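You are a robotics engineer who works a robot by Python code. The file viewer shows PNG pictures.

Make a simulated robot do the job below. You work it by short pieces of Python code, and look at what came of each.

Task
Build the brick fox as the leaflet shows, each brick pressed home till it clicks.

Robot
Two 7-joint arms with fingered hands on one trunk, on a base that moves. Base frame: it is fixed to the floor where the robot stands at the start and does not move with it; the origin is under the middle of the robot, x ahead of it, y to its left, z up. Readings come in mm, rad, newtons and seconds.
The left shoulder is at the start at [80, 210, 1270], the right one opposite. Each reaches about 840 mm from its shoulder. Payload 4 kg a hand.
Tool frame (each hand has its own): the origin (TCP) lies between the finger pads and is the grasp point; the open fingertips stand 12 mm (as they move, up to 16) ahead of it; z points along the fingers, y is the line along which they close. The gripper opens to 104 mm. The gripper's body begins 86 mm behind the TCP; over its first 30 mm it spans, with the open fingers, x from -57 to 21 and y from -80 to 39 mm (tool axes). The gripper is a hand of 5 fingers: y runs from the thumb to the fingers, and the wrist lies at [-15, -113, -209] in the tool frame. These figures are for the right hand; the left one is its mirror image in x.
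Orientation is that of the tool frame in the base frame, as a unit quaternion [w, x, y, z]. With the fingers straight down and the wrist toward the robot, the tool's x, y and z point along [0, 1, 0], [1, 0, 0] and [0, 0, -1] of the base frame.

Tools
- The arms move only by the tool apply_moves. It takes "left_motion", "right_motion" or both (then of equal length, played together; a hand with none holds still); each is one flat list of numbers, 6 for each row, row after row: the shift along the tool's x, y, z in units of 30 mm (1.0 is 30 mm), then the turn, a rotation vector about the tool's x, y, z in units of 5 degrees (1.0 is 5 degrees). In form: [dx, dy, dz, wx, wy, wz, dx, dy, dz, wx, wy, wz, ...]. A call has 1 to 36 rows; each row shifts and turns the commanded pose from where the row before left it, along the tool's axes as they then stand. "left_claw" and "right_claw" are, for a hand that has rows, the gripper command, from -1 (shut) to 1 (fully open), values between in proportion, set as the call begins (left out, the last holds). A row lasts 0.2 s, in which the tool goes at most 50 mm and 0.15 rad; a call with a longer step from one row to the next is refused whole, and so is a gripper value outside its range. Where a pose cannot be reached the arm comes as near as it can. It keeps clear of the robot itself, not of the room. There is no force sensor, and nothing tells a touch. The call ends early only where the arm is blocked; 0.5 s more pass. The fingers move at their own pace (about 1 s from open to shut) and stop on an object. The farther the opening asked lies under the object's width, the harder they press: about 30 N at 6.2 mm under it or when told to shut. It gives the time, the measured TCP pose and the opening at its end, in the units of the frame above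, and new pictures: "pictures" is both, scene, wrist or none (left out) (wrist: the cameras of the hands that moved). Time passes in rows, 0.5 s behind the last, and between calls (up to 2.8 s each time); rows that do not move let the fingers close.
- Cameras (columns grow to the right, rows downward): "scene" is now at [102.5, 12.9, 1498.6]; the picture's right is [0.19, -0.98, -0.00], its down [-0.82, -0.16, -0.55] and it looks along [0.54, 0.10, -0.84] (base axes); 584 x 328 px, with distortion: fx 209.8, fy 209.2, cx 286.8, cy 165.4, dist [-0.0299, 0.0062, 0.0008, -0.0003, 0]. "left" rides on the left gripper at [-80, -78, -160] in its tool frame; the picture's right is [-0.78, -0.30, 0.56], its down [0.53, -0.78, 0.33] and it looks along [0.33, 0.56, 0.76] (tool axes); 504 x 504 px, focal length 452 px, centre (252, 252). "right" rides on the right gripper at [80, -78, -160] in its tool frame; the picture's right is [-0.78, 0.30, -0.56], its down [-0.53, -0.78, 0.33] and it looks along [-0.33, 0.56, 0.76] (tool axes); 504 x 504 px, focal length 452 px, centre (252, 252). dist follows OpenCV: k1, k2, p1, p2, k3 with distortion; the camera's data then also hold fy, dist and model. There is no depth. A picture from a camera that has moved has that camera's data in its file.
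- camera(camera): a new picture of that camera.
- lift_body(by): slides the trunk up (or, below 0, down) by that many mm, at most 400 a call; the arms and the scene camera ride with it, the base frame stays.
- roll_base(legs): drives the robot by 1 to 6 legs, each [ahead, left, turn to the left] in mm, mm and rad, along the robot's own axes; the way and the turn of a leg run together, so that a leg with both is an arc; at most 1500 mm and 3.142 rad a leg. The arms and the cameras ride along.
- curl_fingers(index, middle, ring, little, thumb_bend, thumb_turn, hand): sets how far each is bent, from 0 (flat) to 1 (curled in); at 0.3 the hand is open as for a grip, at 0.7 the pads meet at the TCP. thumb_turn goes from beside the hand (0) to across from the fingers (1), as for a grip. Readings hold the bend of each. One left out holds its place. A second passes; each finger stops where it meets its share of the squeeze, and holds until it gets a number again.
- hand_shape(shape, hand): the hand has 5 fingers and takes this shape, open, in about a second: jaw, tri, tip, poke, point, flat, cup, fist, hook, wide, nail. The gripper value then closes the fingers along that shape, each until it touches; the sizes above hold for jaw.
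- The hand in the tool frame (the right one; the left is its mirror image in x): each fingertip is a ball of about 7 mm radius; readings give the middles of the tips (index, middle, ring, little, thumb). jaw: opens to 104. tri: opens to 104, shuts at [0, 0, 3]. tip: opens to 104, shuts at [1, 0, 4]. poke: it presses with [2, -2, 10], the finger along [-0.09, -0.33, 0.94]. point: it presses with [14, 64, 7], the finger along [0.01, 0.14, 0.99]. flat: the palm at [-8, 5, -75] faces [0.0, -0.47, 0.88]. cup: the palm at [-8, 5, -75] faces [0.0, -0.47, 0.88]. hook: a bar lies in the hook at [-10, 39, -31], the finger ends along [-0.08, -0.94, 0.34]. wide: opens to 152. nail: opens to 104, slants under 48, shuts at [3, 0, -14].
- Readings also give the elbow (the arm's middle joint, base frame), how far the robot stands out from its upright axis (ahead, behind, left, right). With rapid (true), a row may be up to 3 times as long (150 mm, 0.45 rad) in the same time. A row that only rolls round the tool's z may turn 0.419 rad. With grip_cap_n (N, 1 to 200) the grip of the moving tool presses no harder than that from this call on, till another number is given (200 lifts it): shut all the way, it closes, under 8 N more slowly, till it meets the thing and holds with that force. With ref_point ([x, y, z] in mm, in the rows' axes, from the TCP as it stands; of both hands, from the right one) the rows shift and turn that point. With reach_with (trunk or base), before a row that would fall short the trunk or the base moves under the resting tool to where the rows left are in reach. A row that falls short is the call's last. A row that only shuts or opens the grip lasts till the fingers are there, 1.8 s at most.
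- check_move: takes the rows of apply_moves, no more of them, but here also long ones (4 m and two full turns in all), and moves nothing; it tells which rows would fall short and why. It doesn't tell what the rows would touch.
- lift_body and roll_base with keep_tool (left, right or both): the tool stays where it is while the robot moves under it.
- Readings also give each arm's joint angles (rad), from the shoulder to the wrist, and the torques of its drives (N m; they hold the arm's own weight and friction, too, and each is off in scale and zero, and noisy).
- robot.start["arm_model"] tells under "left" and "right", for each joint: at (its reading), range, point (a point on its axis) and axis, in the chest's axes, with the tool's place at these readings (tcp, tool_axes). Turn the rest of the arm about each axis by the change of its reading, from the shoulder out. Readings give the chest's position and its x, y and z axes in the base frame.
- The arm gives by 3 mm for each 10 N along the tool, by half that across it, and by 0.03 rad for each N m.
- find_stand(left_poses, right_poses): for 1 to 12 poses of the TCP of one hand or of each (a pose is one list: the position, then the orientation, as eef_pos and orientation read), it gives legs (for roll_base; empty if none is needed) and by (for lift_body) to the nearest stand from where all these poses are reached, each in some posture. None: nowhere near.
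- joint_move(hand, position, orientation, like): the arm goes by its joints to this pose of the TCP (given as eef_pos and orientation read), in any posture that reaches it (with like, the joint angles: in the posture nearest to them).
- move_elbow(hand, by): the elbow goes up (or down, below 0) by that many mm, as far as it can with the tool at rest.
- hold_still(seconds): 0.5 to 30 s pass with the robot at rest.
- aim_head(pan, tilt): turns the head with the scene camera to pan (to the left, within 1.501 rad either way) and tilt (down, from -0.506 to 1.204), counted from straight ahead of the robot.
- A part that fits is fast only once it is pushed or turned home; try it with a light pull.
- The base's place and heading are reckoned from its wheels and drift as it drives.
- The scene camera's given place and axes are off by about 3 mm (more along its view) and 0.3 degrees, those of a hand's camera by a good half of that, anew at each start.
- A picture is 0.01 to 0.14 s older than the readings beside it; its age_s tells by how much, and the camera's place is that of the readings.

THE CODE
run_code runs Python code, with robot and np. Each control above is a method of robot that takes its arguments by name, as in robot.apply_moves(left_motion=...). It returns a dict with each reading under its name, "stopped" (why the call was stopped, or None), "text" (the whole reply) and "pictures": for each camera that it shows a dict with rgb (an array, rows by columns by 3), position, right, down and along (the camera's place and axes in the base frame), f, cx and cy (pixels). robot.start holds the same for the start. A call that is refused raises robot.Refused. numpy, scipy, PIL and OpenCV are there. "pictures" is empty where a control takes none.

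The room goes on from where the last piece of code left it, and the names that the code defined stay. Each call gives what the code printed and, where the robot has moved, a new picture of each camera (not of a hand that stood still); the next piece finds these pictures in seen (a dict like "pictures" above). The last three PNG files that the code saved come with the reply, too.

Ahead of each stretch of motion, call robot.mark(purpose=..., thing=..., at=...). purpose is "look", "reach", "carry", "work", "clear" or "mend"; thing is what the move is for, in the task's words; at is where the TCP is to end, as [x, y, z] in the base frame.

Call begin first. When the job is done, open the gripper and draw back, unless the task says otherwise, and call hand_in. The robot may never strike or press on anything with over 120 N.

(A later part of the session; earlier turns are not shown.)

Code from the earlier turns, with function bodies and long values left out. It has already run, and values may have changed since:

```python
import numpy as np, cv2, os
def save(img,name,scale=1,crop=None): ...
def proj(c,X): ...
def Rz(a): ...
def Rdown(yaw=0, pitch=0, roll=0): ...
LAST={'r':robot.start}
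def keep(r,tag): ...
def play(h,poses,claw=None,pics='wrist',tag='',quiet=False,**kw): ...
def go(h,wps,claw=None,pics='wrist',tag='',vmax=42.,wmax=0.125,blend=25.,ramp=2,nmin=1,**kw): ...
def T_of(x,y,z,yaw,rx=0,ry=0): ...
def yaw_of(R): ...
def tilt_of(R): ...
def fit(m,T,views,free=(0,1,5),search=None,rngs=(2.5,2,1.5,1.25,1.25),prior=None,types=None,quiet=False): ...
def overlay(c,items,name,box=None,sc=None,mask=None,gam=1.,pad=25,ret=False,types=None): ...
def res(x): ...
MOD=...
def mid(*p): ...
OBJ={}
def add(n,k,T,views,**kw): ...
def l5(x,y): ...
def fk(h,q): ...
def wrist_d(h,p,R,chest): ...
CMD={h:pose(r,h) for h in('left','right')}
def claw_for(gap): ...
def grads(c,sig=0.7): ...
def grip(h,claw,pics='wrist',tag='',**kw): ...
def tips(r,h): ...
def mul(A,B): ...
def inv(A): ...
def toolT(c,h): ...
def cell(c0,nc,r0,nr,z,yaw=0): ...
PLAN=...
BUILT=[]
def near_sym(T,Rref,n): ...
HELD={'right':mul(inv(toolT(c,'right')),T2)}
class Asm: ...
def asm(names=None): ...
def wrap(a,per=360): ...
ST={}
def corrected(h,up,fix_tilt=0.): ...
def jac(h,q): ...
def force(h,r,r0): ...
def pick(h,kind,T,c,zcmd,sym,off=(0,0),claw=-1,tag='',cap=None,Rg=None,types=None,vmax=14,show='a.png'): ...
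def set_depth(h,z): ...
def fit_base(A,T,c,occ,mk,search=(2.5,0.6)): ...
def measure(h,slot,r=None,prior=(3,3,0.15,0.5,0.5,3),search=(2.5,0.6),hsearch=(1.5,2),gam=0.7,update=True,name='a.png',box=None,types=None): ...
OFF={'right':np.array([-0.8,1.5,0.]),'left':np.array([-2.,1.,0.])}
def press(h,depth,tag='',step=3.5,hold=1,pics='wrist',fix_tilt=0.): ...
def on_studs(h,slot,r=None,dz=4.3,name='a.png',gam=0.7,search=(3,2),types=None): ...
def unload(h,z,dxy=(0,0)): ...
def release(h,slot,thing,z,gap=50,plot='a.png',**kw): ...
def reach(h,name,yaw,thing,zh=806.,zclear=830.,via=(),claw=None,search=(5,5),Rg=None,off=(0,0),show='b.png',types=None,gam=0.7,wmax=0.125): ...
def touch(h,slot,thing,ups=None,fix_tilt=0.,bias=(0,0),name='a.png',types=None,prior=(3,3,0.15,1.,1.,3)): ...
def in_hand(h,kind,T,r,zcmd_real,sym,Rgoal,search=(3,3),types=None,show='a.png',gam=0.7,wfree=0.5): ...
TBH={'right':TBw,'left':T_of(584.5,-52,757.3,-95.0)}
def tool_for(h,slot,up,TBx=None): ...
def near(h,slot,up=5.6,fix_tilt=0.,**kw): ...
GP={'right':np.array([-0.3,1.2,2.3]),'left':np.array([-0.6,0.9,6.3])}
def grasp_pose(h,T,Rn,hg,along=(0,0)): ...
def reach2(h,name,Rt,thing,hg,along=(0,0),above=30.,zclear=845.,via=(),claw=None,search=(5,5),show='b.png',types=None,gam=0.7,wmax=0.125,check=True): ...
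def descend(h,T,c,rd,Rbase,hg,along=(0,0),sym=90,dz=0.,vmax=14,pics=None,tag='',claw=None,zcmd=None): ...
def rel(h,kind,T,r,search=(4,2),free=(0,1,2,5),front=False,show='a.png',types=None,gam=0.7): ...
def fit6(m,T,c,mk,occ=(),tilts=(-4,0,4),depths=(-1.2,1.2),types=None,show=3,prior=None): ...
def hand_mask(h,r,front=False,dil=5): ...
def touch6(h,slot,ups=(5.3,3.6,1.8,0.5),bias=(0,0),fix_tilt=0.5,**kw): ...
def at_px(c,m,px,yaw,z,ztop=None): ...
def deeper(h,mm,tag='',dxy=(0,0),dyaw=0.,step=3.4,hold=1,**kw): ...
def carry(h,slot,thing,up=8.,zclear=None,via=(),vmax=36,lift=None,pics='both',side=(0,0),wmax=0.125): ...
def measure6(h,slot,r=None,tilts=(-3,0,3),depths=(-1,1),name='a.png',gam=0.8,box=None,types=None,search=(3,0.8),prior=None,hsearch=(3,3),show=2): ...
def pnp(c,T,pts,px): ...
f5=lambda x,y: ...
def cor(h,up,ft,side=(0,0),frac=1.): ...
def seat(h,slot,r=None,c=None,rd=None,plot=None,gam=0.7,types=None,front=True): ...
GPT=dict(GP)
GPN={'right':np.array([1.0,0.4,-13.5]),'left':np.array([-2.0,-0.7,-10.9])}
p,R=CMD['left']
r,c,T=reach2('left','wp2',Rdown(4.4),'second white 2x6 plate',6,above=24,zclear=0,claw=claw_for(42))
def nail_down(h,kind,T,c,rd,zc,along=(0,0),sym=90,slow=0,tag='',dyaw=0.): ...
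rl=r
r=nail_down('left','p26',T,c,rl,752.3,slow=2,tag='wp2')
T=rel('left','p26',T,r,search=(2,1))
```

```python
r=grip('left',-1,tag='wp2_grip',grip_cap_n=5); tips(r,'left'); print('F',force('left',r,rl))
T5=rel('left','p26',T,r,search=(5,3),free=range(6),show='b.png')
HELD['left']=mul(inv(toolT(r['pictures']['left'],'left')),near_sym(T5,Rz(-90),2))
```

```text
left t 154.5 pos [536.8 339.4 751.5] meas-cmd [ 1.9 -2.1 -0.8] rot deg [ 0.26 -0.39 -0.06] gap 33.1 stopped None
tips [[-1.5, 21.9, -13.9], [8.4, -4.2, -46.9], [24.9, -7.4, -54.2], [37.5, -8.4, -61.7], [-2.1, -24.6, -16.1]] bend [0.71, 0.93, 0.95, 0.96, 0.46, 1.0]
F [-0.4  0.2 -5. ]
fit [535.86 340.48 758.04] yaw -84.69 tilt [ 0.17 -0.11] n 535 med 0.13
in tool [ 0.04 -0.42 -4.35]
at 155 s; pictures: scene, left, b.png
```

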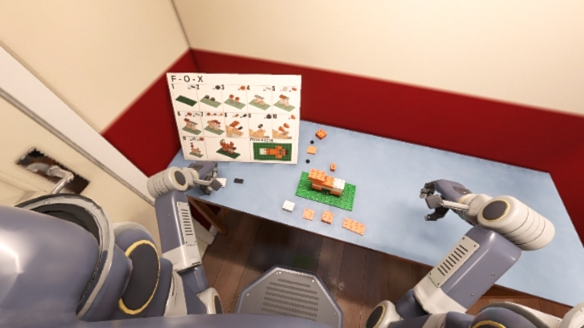

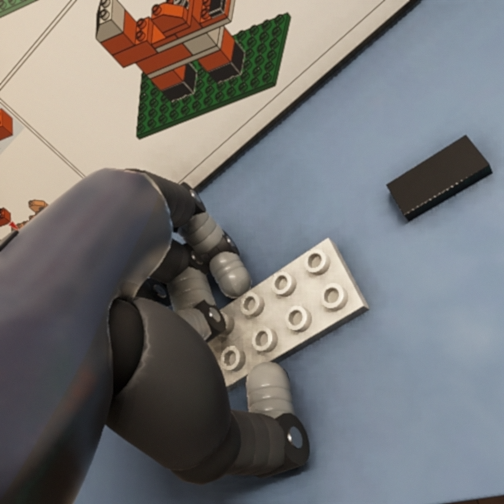

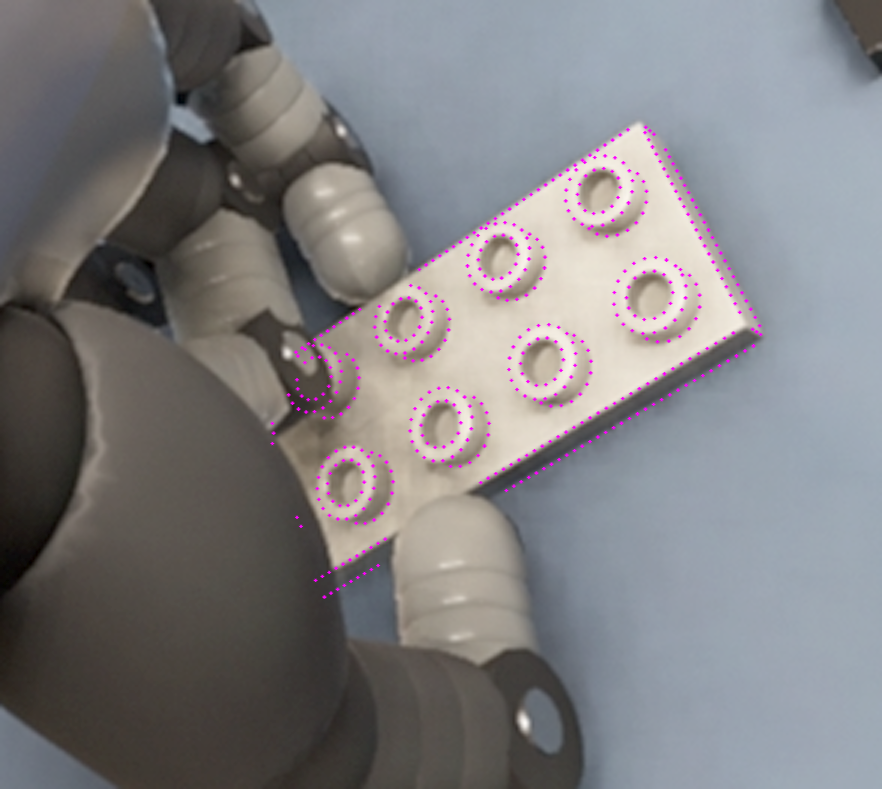

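```python
p,R=CMD['left']
r=play('left',[(p+[0,0,-0.05*i],R) for i in(1,2,3,4)],tag='wp2_grip2'); tips(r,'left')
T5=rel('left','p26',T5,r,search=(3,2),free=range(6),show=None)
print(r['left_finger_gap'])
if r['left_finger_gap']<30:
    HELD['left']=mul(inv(toolT(r['pictures']['left'],'left')),near_sym(T5,Rz(-90),2))
    robot.mark(purpose='carry',thing='second white 2x6 plate',at=tool_for('left','back',0)[0].tolist())
    r=play('left',[(p+[0,0,z],R) for z in(8,16,24)],tag='wp2_lift'); tips(r,'left')
    c=r['pictures']['left']; mk=hand_mask('left',r,True)
    T6=fit6(MOD['p26'],mul(toolT(c,'left'),HELD['left']),c,mk); print(mul(inv(toolT(c,'left')),T6)[0])
    overlay(c,[(MOD['p26'],T6)],'a.png',mask=mk,pad=30)
```

```text
left t 155.7 pos [535.9 341.  752.6] meas-cmd [ 1.  -0.5  0.5] rot deg [ 0.26 -0.39  0.1 ] gap 27.0 stopped None
tips [[-2.8, 20.0, -14.5], [9.1, -4.5, -55.0], [25.1, -7.3, -62.6], [36.3, -7.0, -68.3], [-2.6, -22.2, -15.3]] bend [0.71, 0.98, 1.0, 1.0, 0.5, 1.0]
fit [534.32 340.96 758.27] yaw -86.42 tilt [ 0.25 -0.02] n 522 med 0.13
in tool [-0.28 -0.6  -4.09]
27.0
left t 156.8 pos [535.3 340.9 775. ] meas-cmd [ 0.4 -0.6 -1.3] rot deg [ 0.16  0.01 -0.06] gap 26.5 stopped None
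tips [[-2.0, 20.2, -13.4], [8.6, -3.0, -56.6], [25.1, -5.7, -63.6], [36.9, -6.3, -68.7], [-2.6, -22.2, -15.3]] bend [0.71, 1.0, 1.0, 1.0, 0.5, 1.0]
  s 5.24 [534.71 341.35 780.64] yaw -85.33 tilt [4.04 0.95]
  s 5.24 [534.71 341.35 780.64] yaw -85.33 tilt [4.05 0.95]
  s 5.24 [534.71 341.35 780.64] yaw -85.33 tilt [4.05 0.95]
[ 0.04224969 -0.44642396 -2.94820846]
at 157 s; pictures: scene, left, a.png
```

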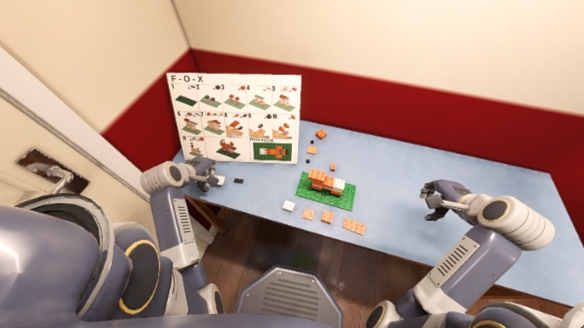

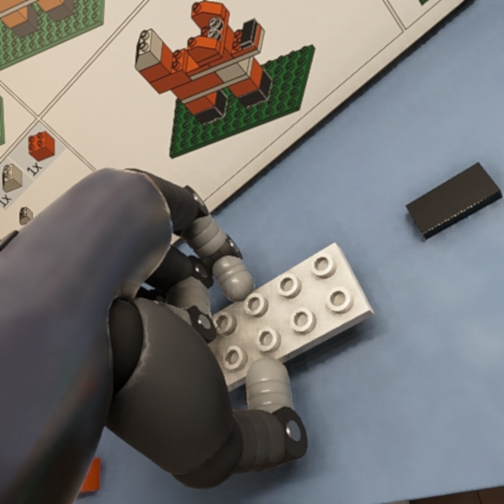

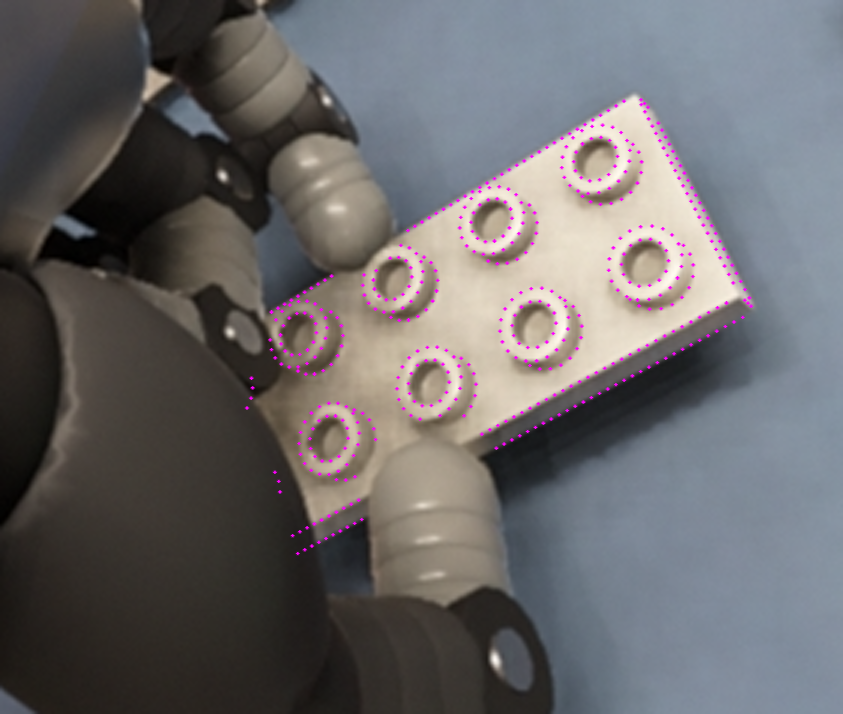

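```python
HELD['left']=mul(inv(toolT(c,'left')),near_sym(T6,Rz(-90),2)); OFF['left']=np.array([0.,-1.2,-0.5])
Rl=CMD['left'][1]
r=carry('left','back','second white 2x6 plate',up=11,lift=800,zclear=868,side=(5.5,0),via=[([540,200,860],Rl)],vmax=30)
measure6('left','back',r,tilts=(-4,0,4),search=(4,1))
```

```text
left t 161.2 pos [572.4 -91.7 834.2] meas-cmd [-1.5 -2.1 -2.9] rot deg [ 0.04 -0.22 -0.09] gap 26.5 stopped None
tips [[-3.3, 19.7, -14.0], [8.6, -3.0, -56.6], [24.8, -5.9, -63.6], [36.9, -6.3, -68.7], [-0.8, -22.2, -14.7]] bend [0.71, 1.0, 1.0, 1.0, 0.5, 1.0]
base [578.76 -52.76 758.29] yaw -96.96 score 3.75
  s 5.45 [572.8  -89.69 837.62] yaw -98.08 tilt [ 4.19 -1.22]
  s 5.45 [572.8  -89.69 837.61] yaw -98.08 tilt [ 4.19 -1.22]
in hand moved [-0.13  0.58 -0.39] | held-goal (base axes) [-2.08 -5.16  8.93] yaw -1.12 tilt [ 4.19 -1.22]
at 161 s; pictures: scene, left, a.png
```

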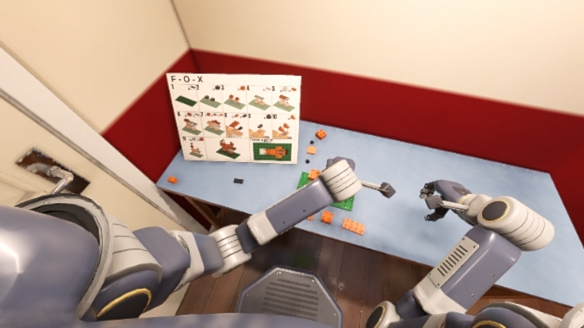

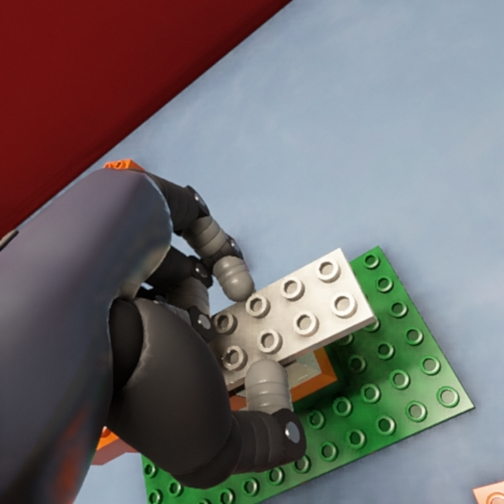

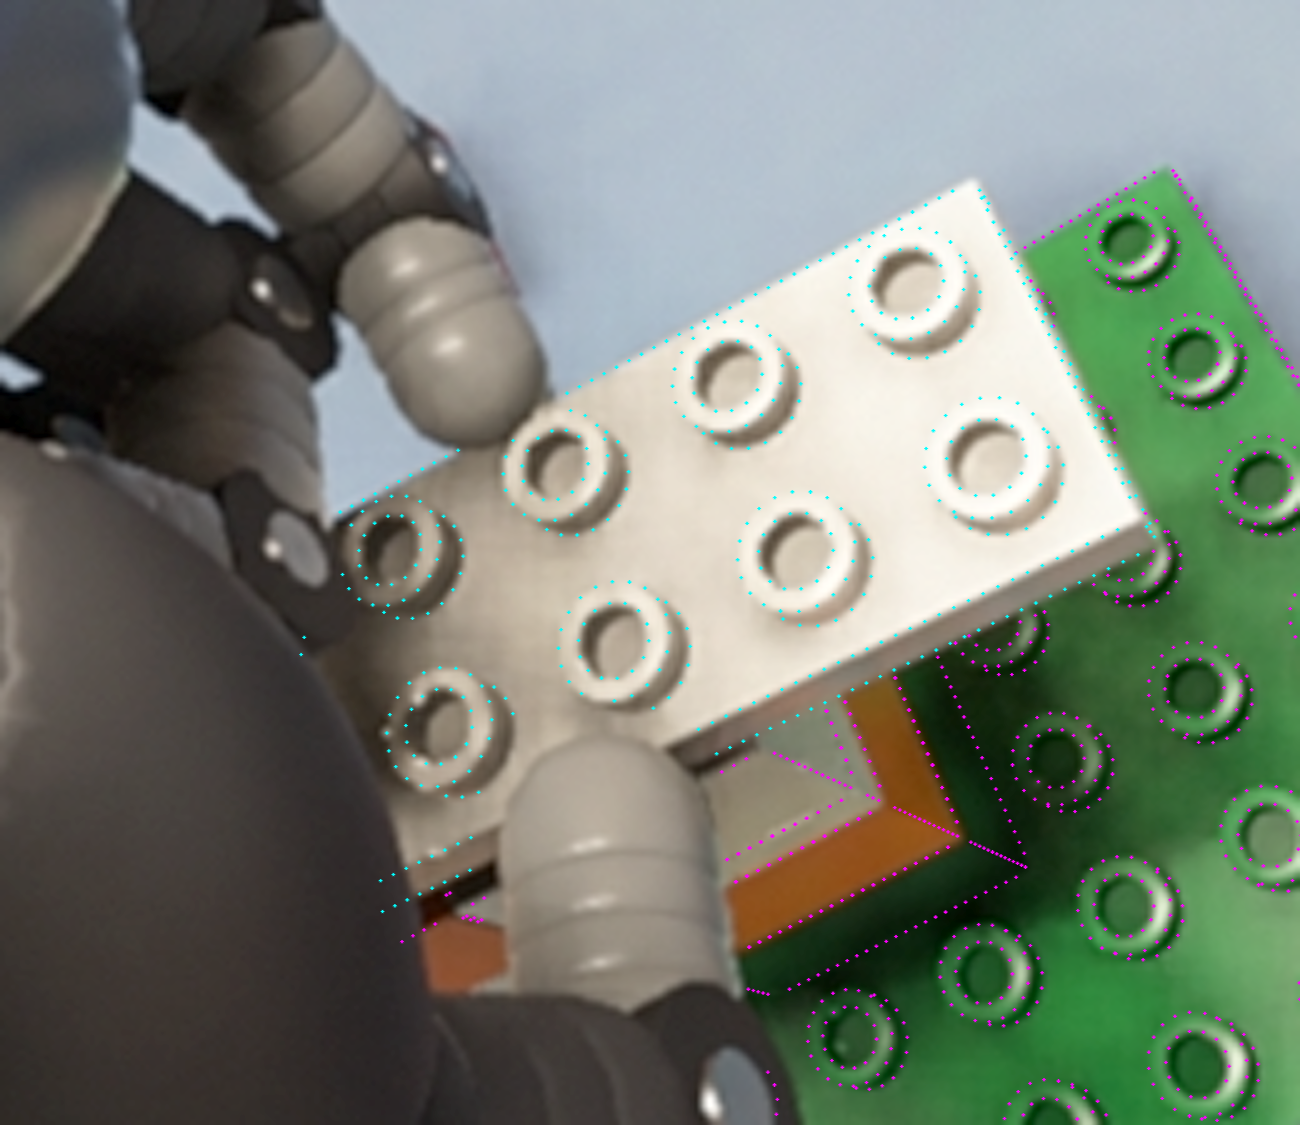

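```python
def measure6(h,slot,r=None,tilts=(-3,0,3),depths=(-1,1),name='a.png',gam=0.8,box=None,types=None,search=(3,0.8),prior=None,hsearch=(3,3),show=2):
    r=r or LAST['r']; c=r['pictures'][h]; m=MOD[PLAN[slot][0]]; Tt=toolT(c,h)
    Th0=mul(Tt,HELD[h]); mf=hand_mask(h,r,True); mk=hand_mask(h,r)
    A=asm([n for n in BUILT if n!=slot]); Tb4,s=fit_base(A,ST.get('TB'+h),c,[(m,Th0)],mk,search)
    Tb=fit(A,Tb4,[(c,[(m,Th0)],mk)],free=range(6),prior=(9,9,9,.25,.25,3),quiet=True,rngs=(1.5,1.25))
    print('base',np.round(Tb[0],2),'yaw %.2f score %.2f'%(yaw_of(Tb[1]),s),'tilt',tilt_of(Tb[1]))
    G=mul(Tb,PLAN[slot][1])
    hi=[n for n in BUILT if n!=slot and PLAN[n][1][0][2]+MOD[PLAN[n][0]].h>PLAN[slot][1][0][2]+1]
    occ=[(MOD[PLAN[n][0]],mul(Tb,PLAN[n][1])) for n in hi]
    Th1=fit(m,Th0,[(c,occ,mf)],search=hsearch,quiet=True,types=types,rngs=(2,)) if hsearch else Th0
    Th=fit6(m,Th1,c,mf,occ=occ,tilts=tilts,depths=depths,types=types,show=show,prior=prior)
    d=Th[0]-G[0]; dy=wrap(yaw_of(Th[1])-yaw_of(G[1]))
    HELD[h]=mul(inv(Tt),Th); ST['TB'+h]=Tb4; ST.update(d=d,dy=dy,Th=Th,G=G,Tb=Tb,Tt=Tt)
    print('in hand',np.round(HELD[h][0],2),'moved',np.round(Th[0]-Th0[0],2),'| held-goal (base axes)',np.round(d,2),'yaw %.2f'%dy,'tilt',tilt_of(Th[1]))
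    uv=proj(c,Th[0]); a,b=(150,110) if h=='right' else (110,150)
    box=box or (int(max(0,uv[0]-a)),int(max(0,uv[1]-125)),int(min(504,uv[0]+b)),int(min(504,uv[1]+100)))
    overlay(c,[(A,Tb),(m,Th)],name,box=box,sc=5,gam=gam,mask=mf)
measure6('left','back',r,tilts=(0,),depths=(0,),hsearch=None,search=(1,0.3))
r=play('left',[cor('left',8.5,0.6,(3,0)),cor('left',7.3,1,(1.2,0)),cor('left',6.3,1,(1.0,0))],tag='back_near')
measure6('left','back',r,tilts=(-1.5,1.5))
```

```text
base [578.65 -52.87 758.34] yaw -96.98 score 3.82 tilt [-0.24  0.18]
  s 5.45 [572.8  -89.69 837.62] yaw -98.07 tilt [ 4.2  -1.22]
in hand [ 0.63 -0.66 -2.6 ] moved [-0.  0. -0.] | held-goal (base axes) [-2.19 -5.35  8.73] yaw -1.09 tilt [ 4.2  -1.22]
left t 162.0 pos [575.1 -85.9 832.5] meas-cmd [-0.8 -0.4 -2.3] rot deg [ 0.33 -0.38  0.09] gap 26.5 stopped None
base [578.1  -53.4  758.85] yaw -97.08 score 3.80 tilt [-0.1   0.23]
  s 5.42 [575.14 -85.77 836.79] yaw -96.80 tilt [0.46 0.06]
  s 5.42 [575.14 -85.77 836.79] yaw -96.80 tilt [0.46 0.06]
in hand [ 0.59 -0.69 -2.63] moved [-0.04 -0.03  0.04] | held-goal (base axes) [ 0.7  -0.74  7.48] yaw 0.28 tilt [0.46 0.06]
at 162 s; pictures: scene, left, a.png
```

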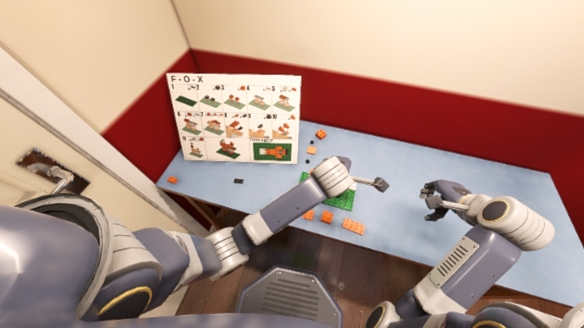

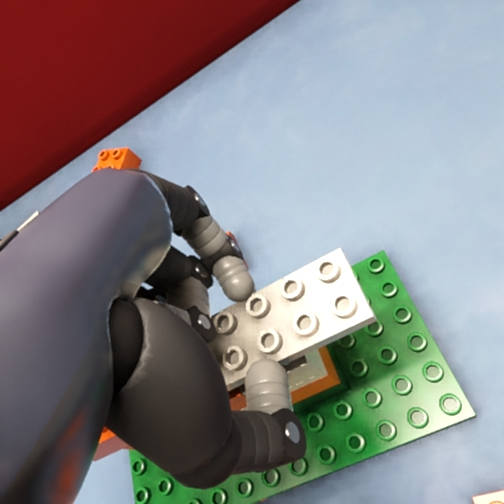

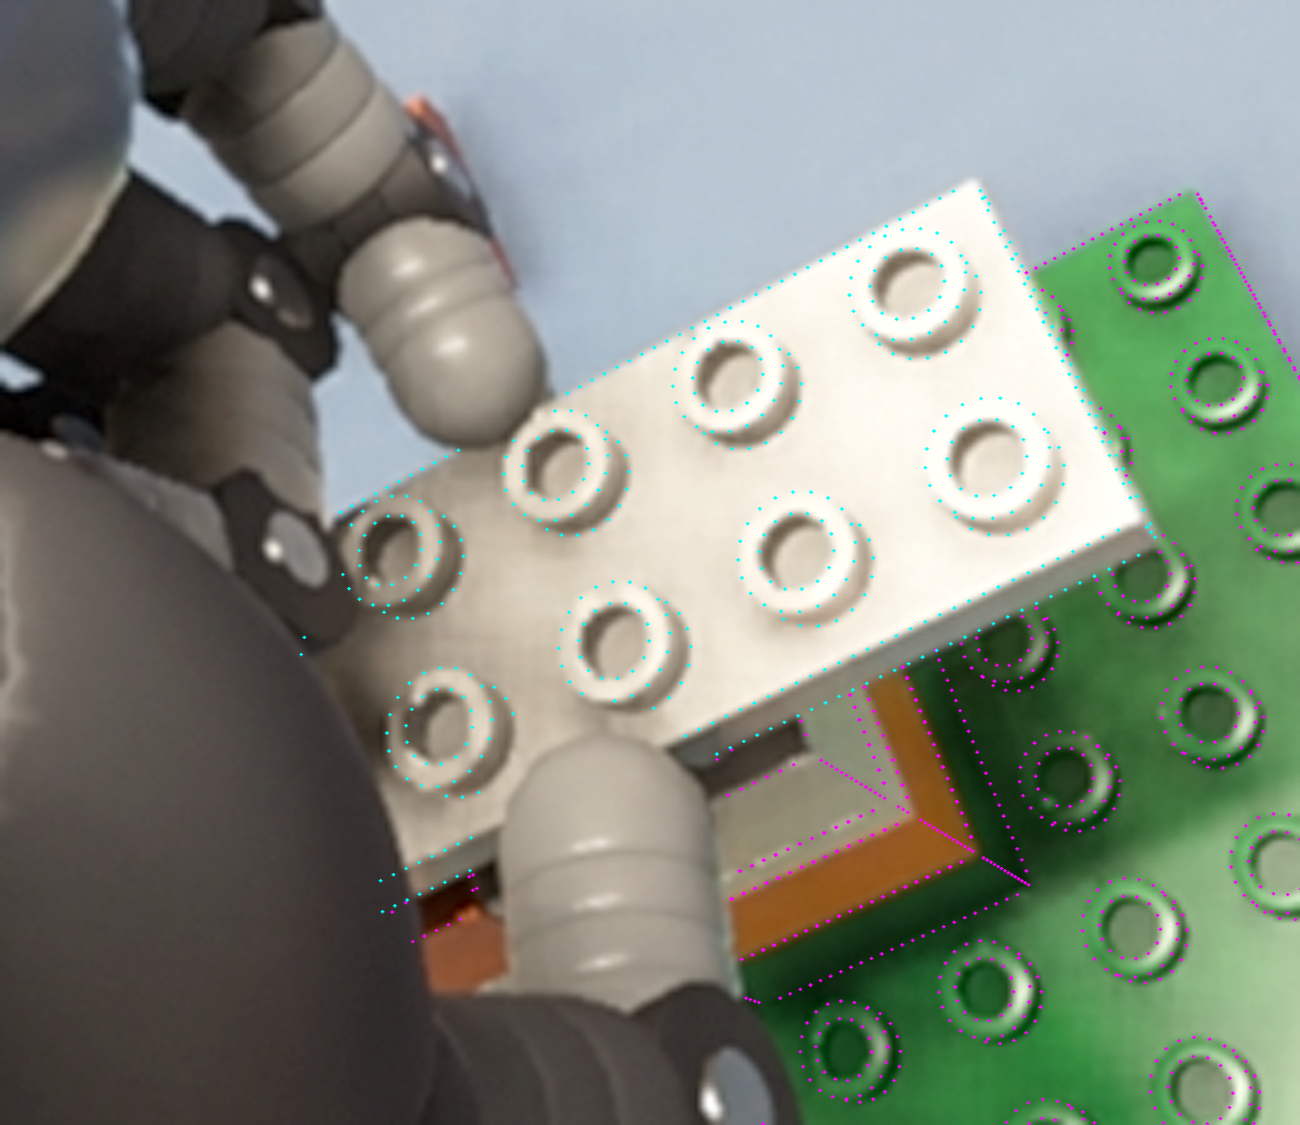

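```python
robot.mark(purpose='work',thing='second white 2x6 plate',at=corrected('left',0)[0].tolist())
r=touch6('left','back',ups=(6.3,5,3.4,1.6,0.2),bias=(-0.2,-0.1),fix_tilt=0.6); seat('left','back',r)
```

```text
left t 163.2 pos [575.4 -86.2 828.3] meas-cmd [ 0.4 -1.4  0.8] rot deg [ 0.04 -0.09  0.02] gap 27.0 stopped None
F [-0.   1.3 -3.7]
tips [[-3.3, 19.7, -14.0], [8.6, -3.0, -56.6], [24.8, -5.9, -63.6], [36.9, -6.3, -68.7], [-0.9, -23.0, -15.9]] bend [0.71, 1.0, 1.0, 1.0, 0.5, 1.0]
base [577.78 -52.34 758.16] yaw -97.28 score 3.94 tilt [-0.09  0.23]
  s 5.59 [574.05 -83.88 831.81] yaw -96.89 tilt [ 1.17 -0.48]
  s 5.59 [574.05 -83.88 831.81] yaw -96.89 tilt [ 1.17 -0.48]
in hand [ 0.56 -0.87 -3.16] moved [-0.18  0.06  0.52] | held-goal (base axes) [0.03 0.09 3.19] yaw 0.38 tilt [ 1.17 -0.48]
seat back dz scan 2.75 fit 2.82 score 5.35 | with tilt 3.16 [ 0.59 -0.55] | base [577.77 -52.34 758.16] -97.27 [-0.09  0.27] s 3.96
at 163 s; pictures: scene, left, a.png
```

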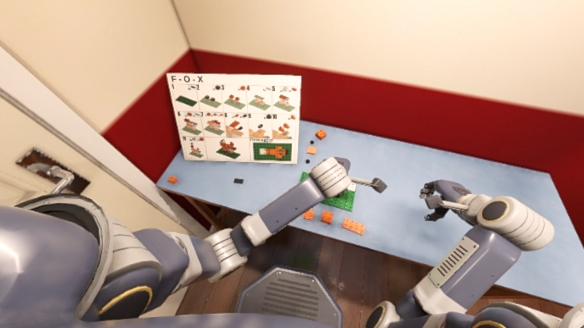

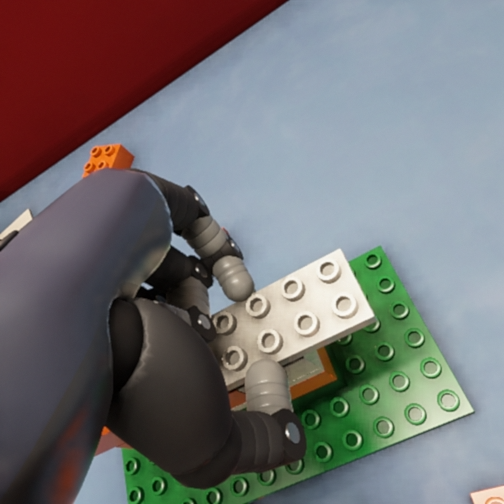

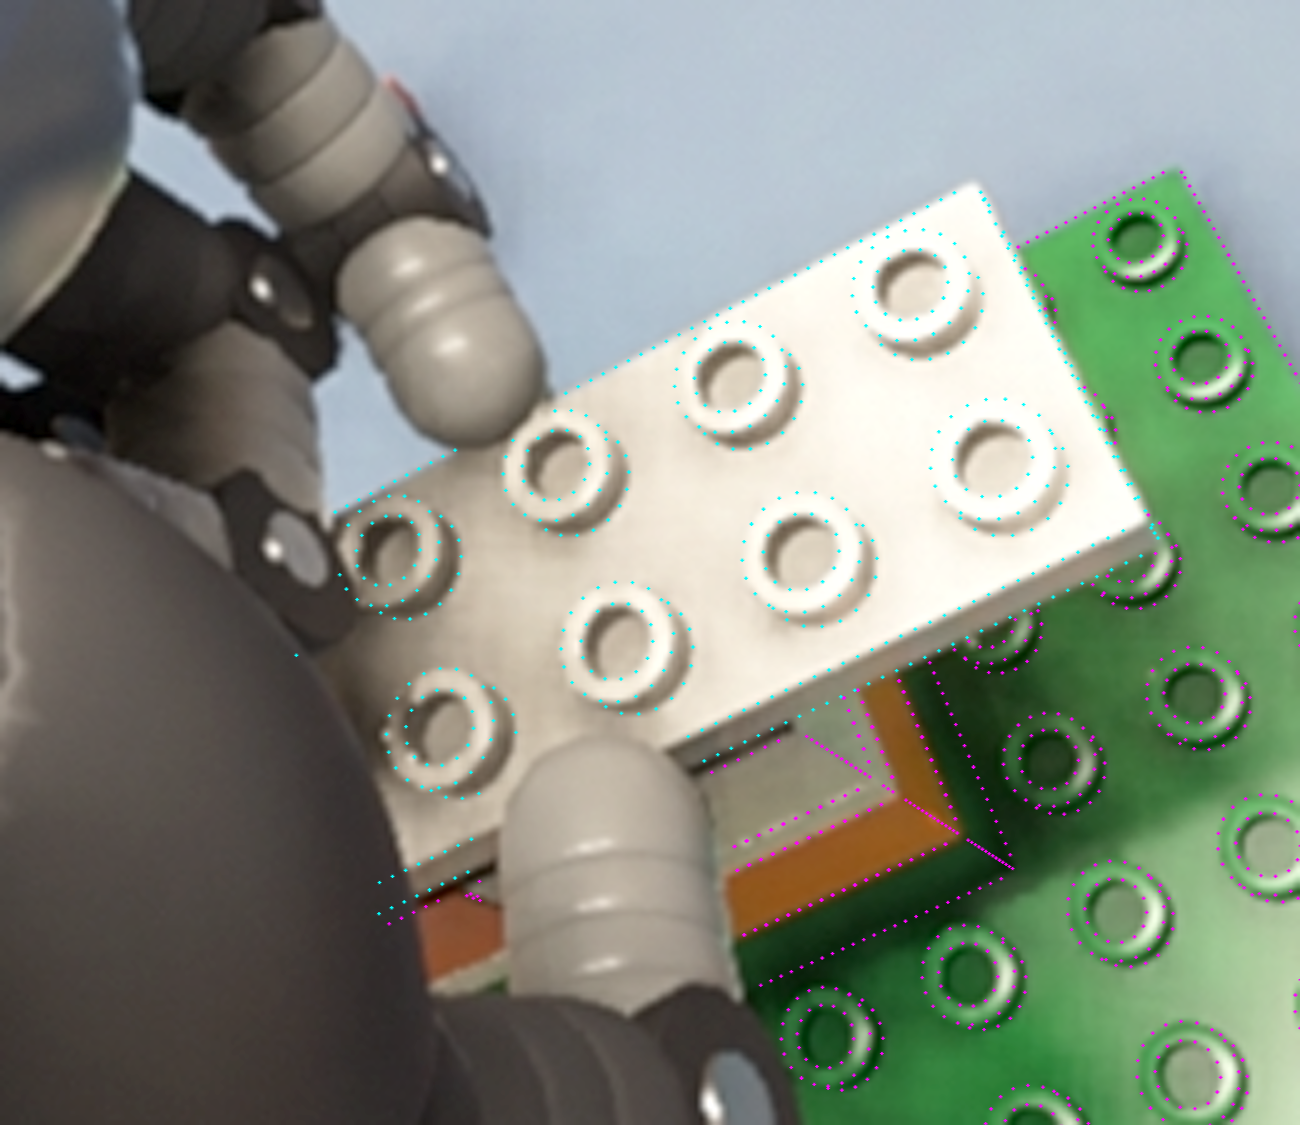

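```python
p,R=CMD['left']; sh=ST['Tb'][1]@np.array([-17.5,0,0])
r=play('left',[(p+[0,0,0.7],R)],claw=claw_for(40),pics=None,quiet=True)
robot.mark(purpose='work',thing='second white 2x6 plate',at=(p+sh+[0,0,5]).tolist())
r=play('left',[(p+[0,0,z]+sh*f,R) for z,f in((6,0),(13,0.3),(16,0.8),(16,1))],pics=None); tips(r,'left')
r=grip('left',-1,tag='back_shut',grip_cap_n=12); tips(r,'left')
ST['r0']=r
seat('left','back',r,plot='a.png',front=False)
Tt=toolT(r['pictures']['left'],'left'); tp=np.array(r['left_fingertips'])[[0,4]]+[-1.2,0.9,2.7]
print('tips in plate frame',np.round([mul(inv(mul(ST['TBleft'],PLAN['back'][1])),(Tt[0]+Tt[1]@t,np.eye(3)))[0] for t in tp],1))
```

```text
left t 165.7 pos [576.2 -68.6 842.1] meas-cmd [-1.  -1.1 -1.4] rot deg [-0.02  0.14 -0.16] gap 40.7 stopped None
tips [[-2.0, 26.8, -13.2], [9.0, -3.7, -47.5], [24.9, -7.4, -54.5], [35.8, -7.9, -62.2], [-1.4, -27.5, -14.9]] bend [0.65, 0.93, 0.95, 0.96, 0.43, 1.0]
left t 168.0 pos [576.1 -68.7 842. ] meas-cmd [-1.1 -1.2 -1.5] rot deg [ 0.14  0.13 -0.16] gap 0.0 stopped None
tips [[-4.0, 4.4, -12.8], [9.0, -3.7, -47.5], [24.9, -7.4, -54.5], [35.8, -7.9, -62.2], [-2.6, -7.3, -14.9]] bend [0.76, 0.93, 0.95, 0.96, 0.51, 1.0]
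seat back dz scan 2.75 fit 2.83 score 4.72 | with tilt 3.13 [ 0.43 -0.63] | base [577.44 -52.28 758.78] -97.16 [-0.12  0.18] s 3.91
tips in plate frame [[-13.3   6.   24.5]
 [-14.8  -5.7  26.4]]
at 168 s; pictures: scene, left, a.png
```

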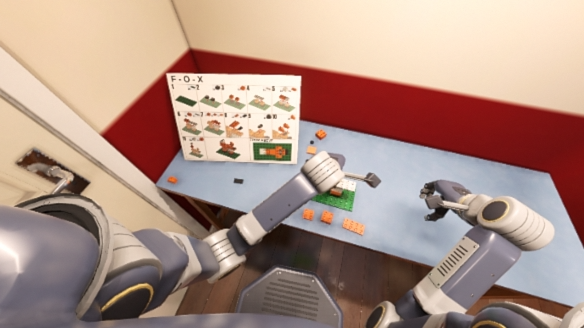

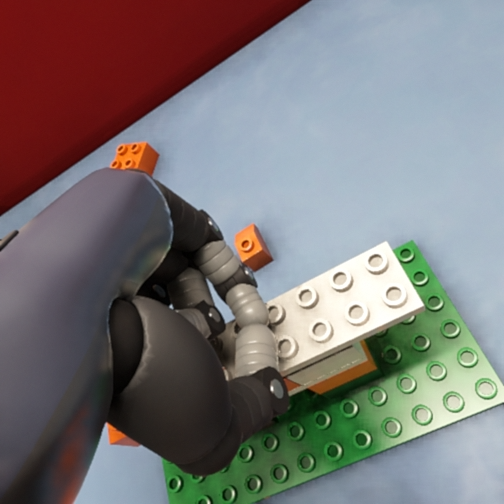

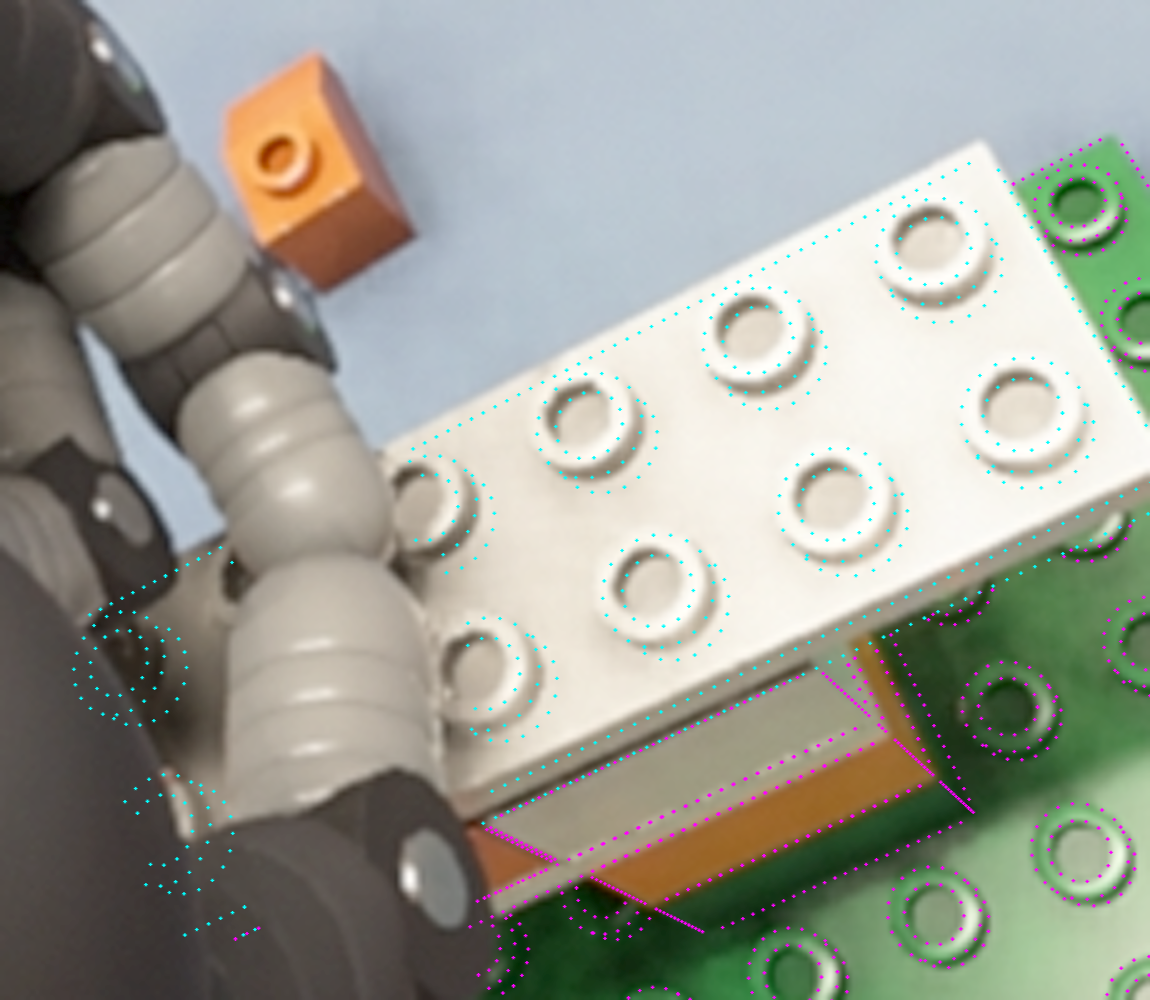

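```python
import inspect
for k,v in PLAN.items(): print(k,v[0],np.round(v[1][0],1),round(yaw_of(v[1][1]),1))
print(GP,GPT,GPN)
from PIL import Image
r=LAST['r']; print(r['pictures'].keys())
Image.fromarray(r['pictures']['left']['rgb']).resize((1008,1008),Image.LANCZOS).save('a.png')
```

```text
blkF b22 [32.   0.   6.4] 0.0
blkR b22 [-32.    0.    6.4] 0.0
legF b22 [32.   0.  25.6] 0.0
legR b22 [-32.    0.   25.6] 0.0
belly p26 [ 0.   0.  44.8] 0.0
chest b22 [32.   0.  51.2] 0.0
body b24 [-16.    0.   51.2] 0.0
rump b23 [-40.    0.   70.4] 0.0
back p26 [32.   0.  70.4] 0.0
head b22 [32.   0.  76.8] 0.0
snout p22 [64.   0.  76.8] 0.0
tile t22 [ 0.   0.  76.8] 0.0
brow p24 [32.  0. 96.] 90.0
nose t12 [72.   0.  83.2] 90.0
eyeN rnd [ 40.   -8.  102.4] 0.0
eyeF rnd [ 40.    8.  102.4] 0.0
earN s12 [ 32.  -24.  102.4] 0.0
earF s12 [ 32.   24.  102.4] 0.0
tail b22 [-48.    0.   89.6] 0.0
tip s22 [-48.    0.  108.8] 180.0
{'right': array([-0.3,  1.2,  2.3]), 'left': array([ -2. ,  -0.7, -10.9])} {'right': array([-0.3,  1.2,  2.3]), 'left': array([-0.6,  0.9,  6.3])} {'right': array([  1. ,   0.4, -13.5]), 'left': array([ -2. ,  -0.7, -10.9])}
dict_keys(['left'])
at 168 s; pictures: a.png
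```

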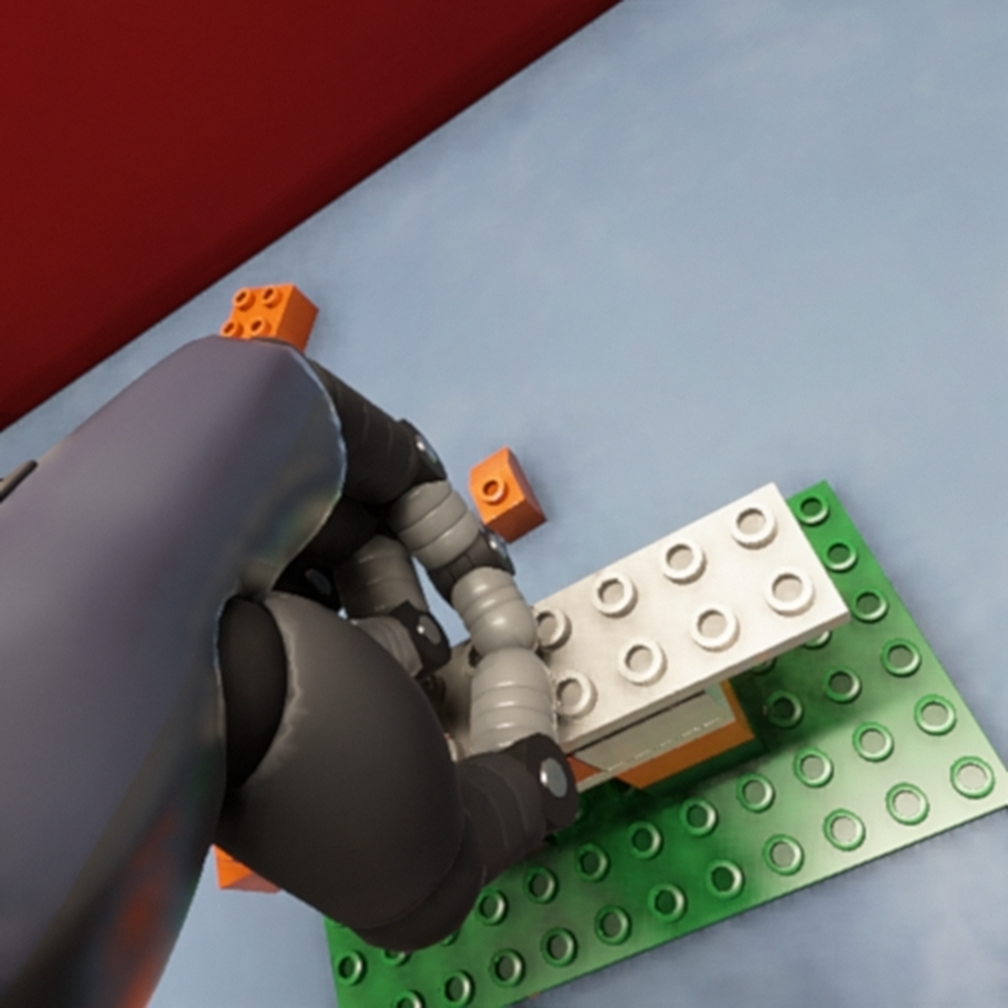

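```python
p,R=CMD['left']
robot.mark(purpose='work',thing='white 2x6 plate (back)',at=[p[0],p[1]+1.5,833.])
ST['r0']=LAST['r']
r=deeper('left',25,tag='back_press',dxy=(0.2,1.5))
seat('left','back',r,front=False,plot='a.png')
```

```text
left t 170.2 pos [578.9 -67.6 831.7] meas-cmd [ 1.5 -1.6 13.2] rot deg [-0.39 -0.65 -0.09] gap 0.0 stopped None
tips [[-5.1, 2.5, -15.9], [8.2, -1.9, -59.7], [24.8, -4.2, -65.2], [37.4, -6.2, -70.1], [-2.4, -7.9, -17.1]] bend [0.77, 1.0, 1.0, 1.0, 1.0, 1.0]
F [  7.3  -6.  -28.4]
seat back dz scan -0.25 fit 0.05 score 4.41 | with tilt 0.44 [-0.49 -2.16] | base [578.86 -51.94 758.76] -97.27 [-0.05  0.27] s 3.94
at 170 s; pictures: scene, left, a.png
```

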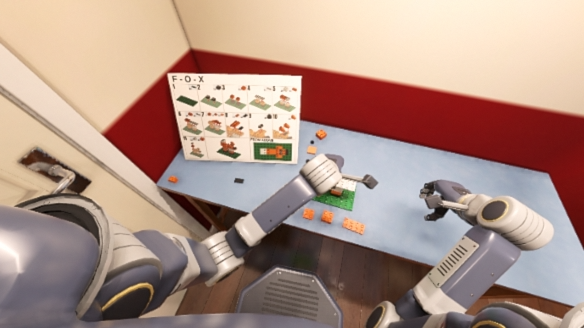

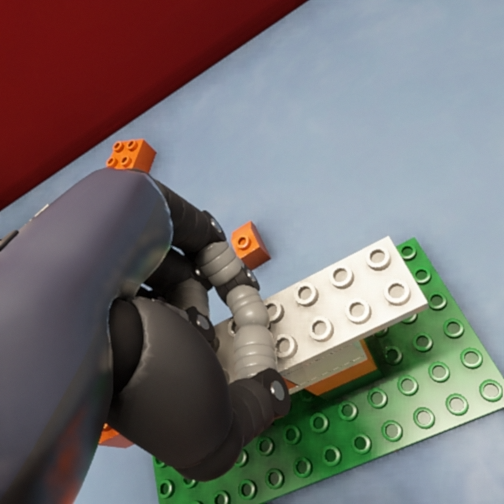

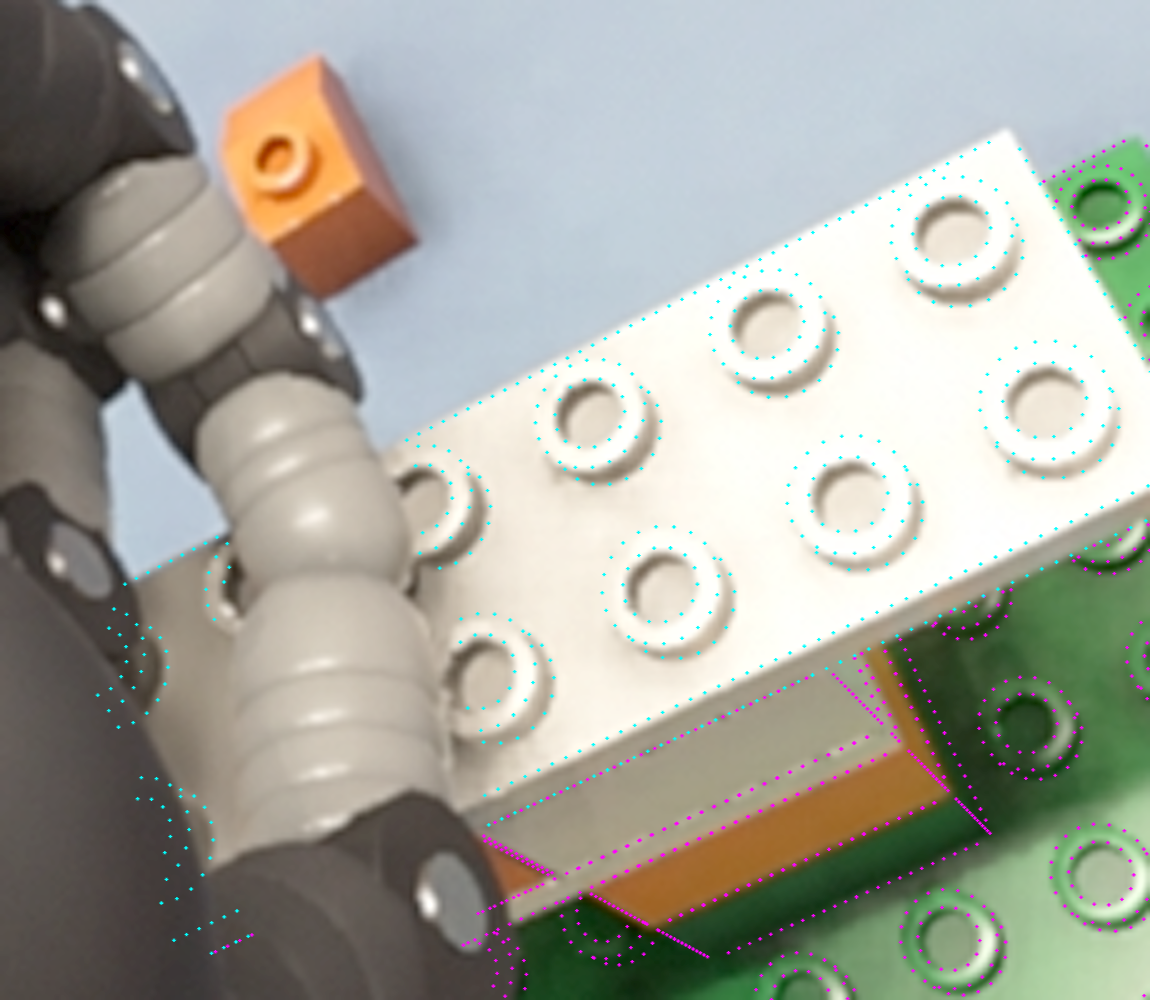

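```python
c=LAST['r']['pictures']['left']
im=c['rgb'].astype(float)/255
save((255*im**1.3).astype(np.uint8),'a.png',7,(270,225,440,410))
Tb=ST['TBleft']; 
A=asm(); m=MOD['p26']
mk=hand_mask('left',LAST['r'])
Tb=fit(A,Tb,[(c,[(m,mul(Tb,PLAN['back'][1]))],mk)],free=range(6),prior=(9,9,9,.3,.3,3),rngs=(1.5,1.25))
G=mul(Tb,PLAN['back'][1])
for fr in [(0,1,5),(2,3,4),(0,1,2,5),range(6)]:
    T=fit(m,G,[(c,(),mk)],free=fr,rngs=(1.5,1.25,1.0))
    print(fr,np.round(T[0]-G[0],2),round(wrap(yaw_of(T[1])-yaw_of(G[1])),2),np.round(tilt_of(T[1])-tilt_of(G[1]),2))
```

```text
fit [578.86 -51.93 758.76] yaw -97.27 tilt [-0.06  0.27] n 1853 med 0.19
fit [574.96 -83.57 829.21] yaw -97.25 tilt [-0.06  0.27] n 575 med 0.25
(0, 1, 5) [-0.18  0.03  0.  ] 0.01 [0. 0.]
fit [575.14 -83.61 829.65] yaw -97.28 tilt [-0.54 -1.89] n 576 med 0.13
(2, 3, 4) [0.   0.   0.44] -0.01 [-0.48 -2.16]
fit [574.34 -83.57 830.66] yaw -97.13 tilt [-0.06  0.27] n 573 med 0.26
(0, 1, 2, 5) [-0.79  0.04  1.45] 0.14 [0. 0.]
fit [575.06 -83.62 829.76] yaw -97.18 tilt [-0.41 -1.83] n 574 med 0.12
range(0, 6) [-0.08 -0.01  0.55] 0.09 [-0.35 -2.1 ]
at 170 s; pictures: a.png
```

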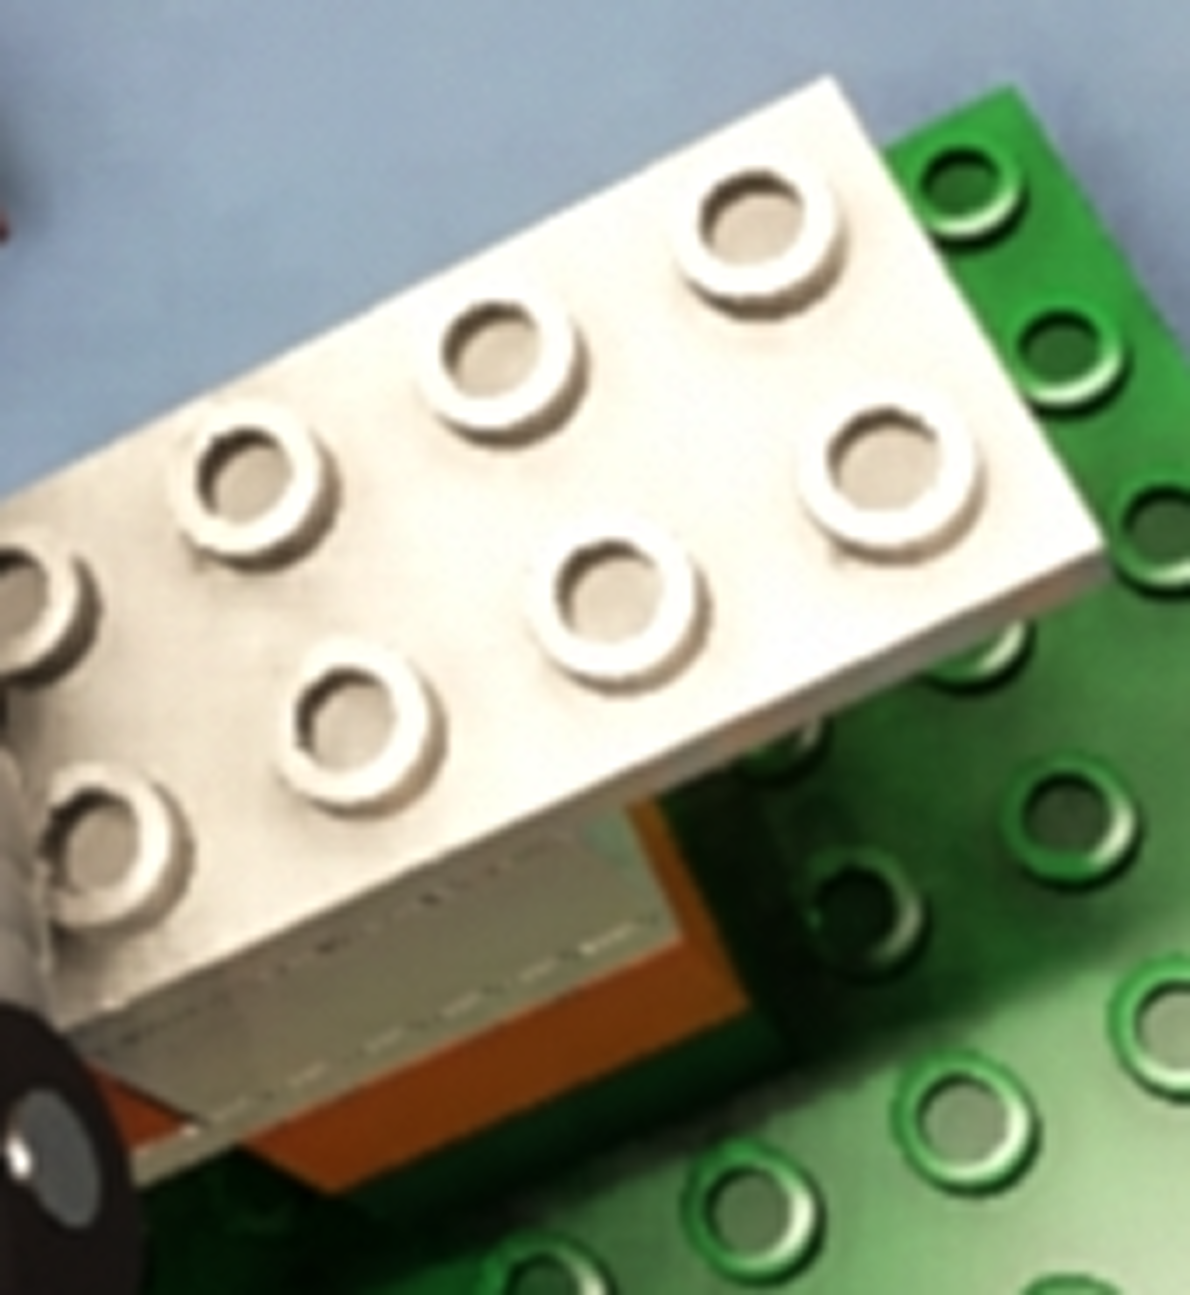

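```python
r=LAST['r']; Tt=toolT(c,'left')
for i in (0,4):
    pt=Tt[0]+Tt[1]@np.array(r['left_fingertips'][i]); print(np.round(G[1].T@(pt-G[0]),1))
print(G[1])
```

```text
[-15.6   4.5  20.8]
[-18.3  -6.   21.4]
[[-1.26532133e-01  9.91951662e-01  4.63892556e-03]
 [-9.91961267e-01 -1.26537991e-01  9.90560104e-04]
 [ 1.56958806e-03 -4.47629679e-03  9.99988750e-01]]
at 170 s; pictures: none, as the robot has not moved
```

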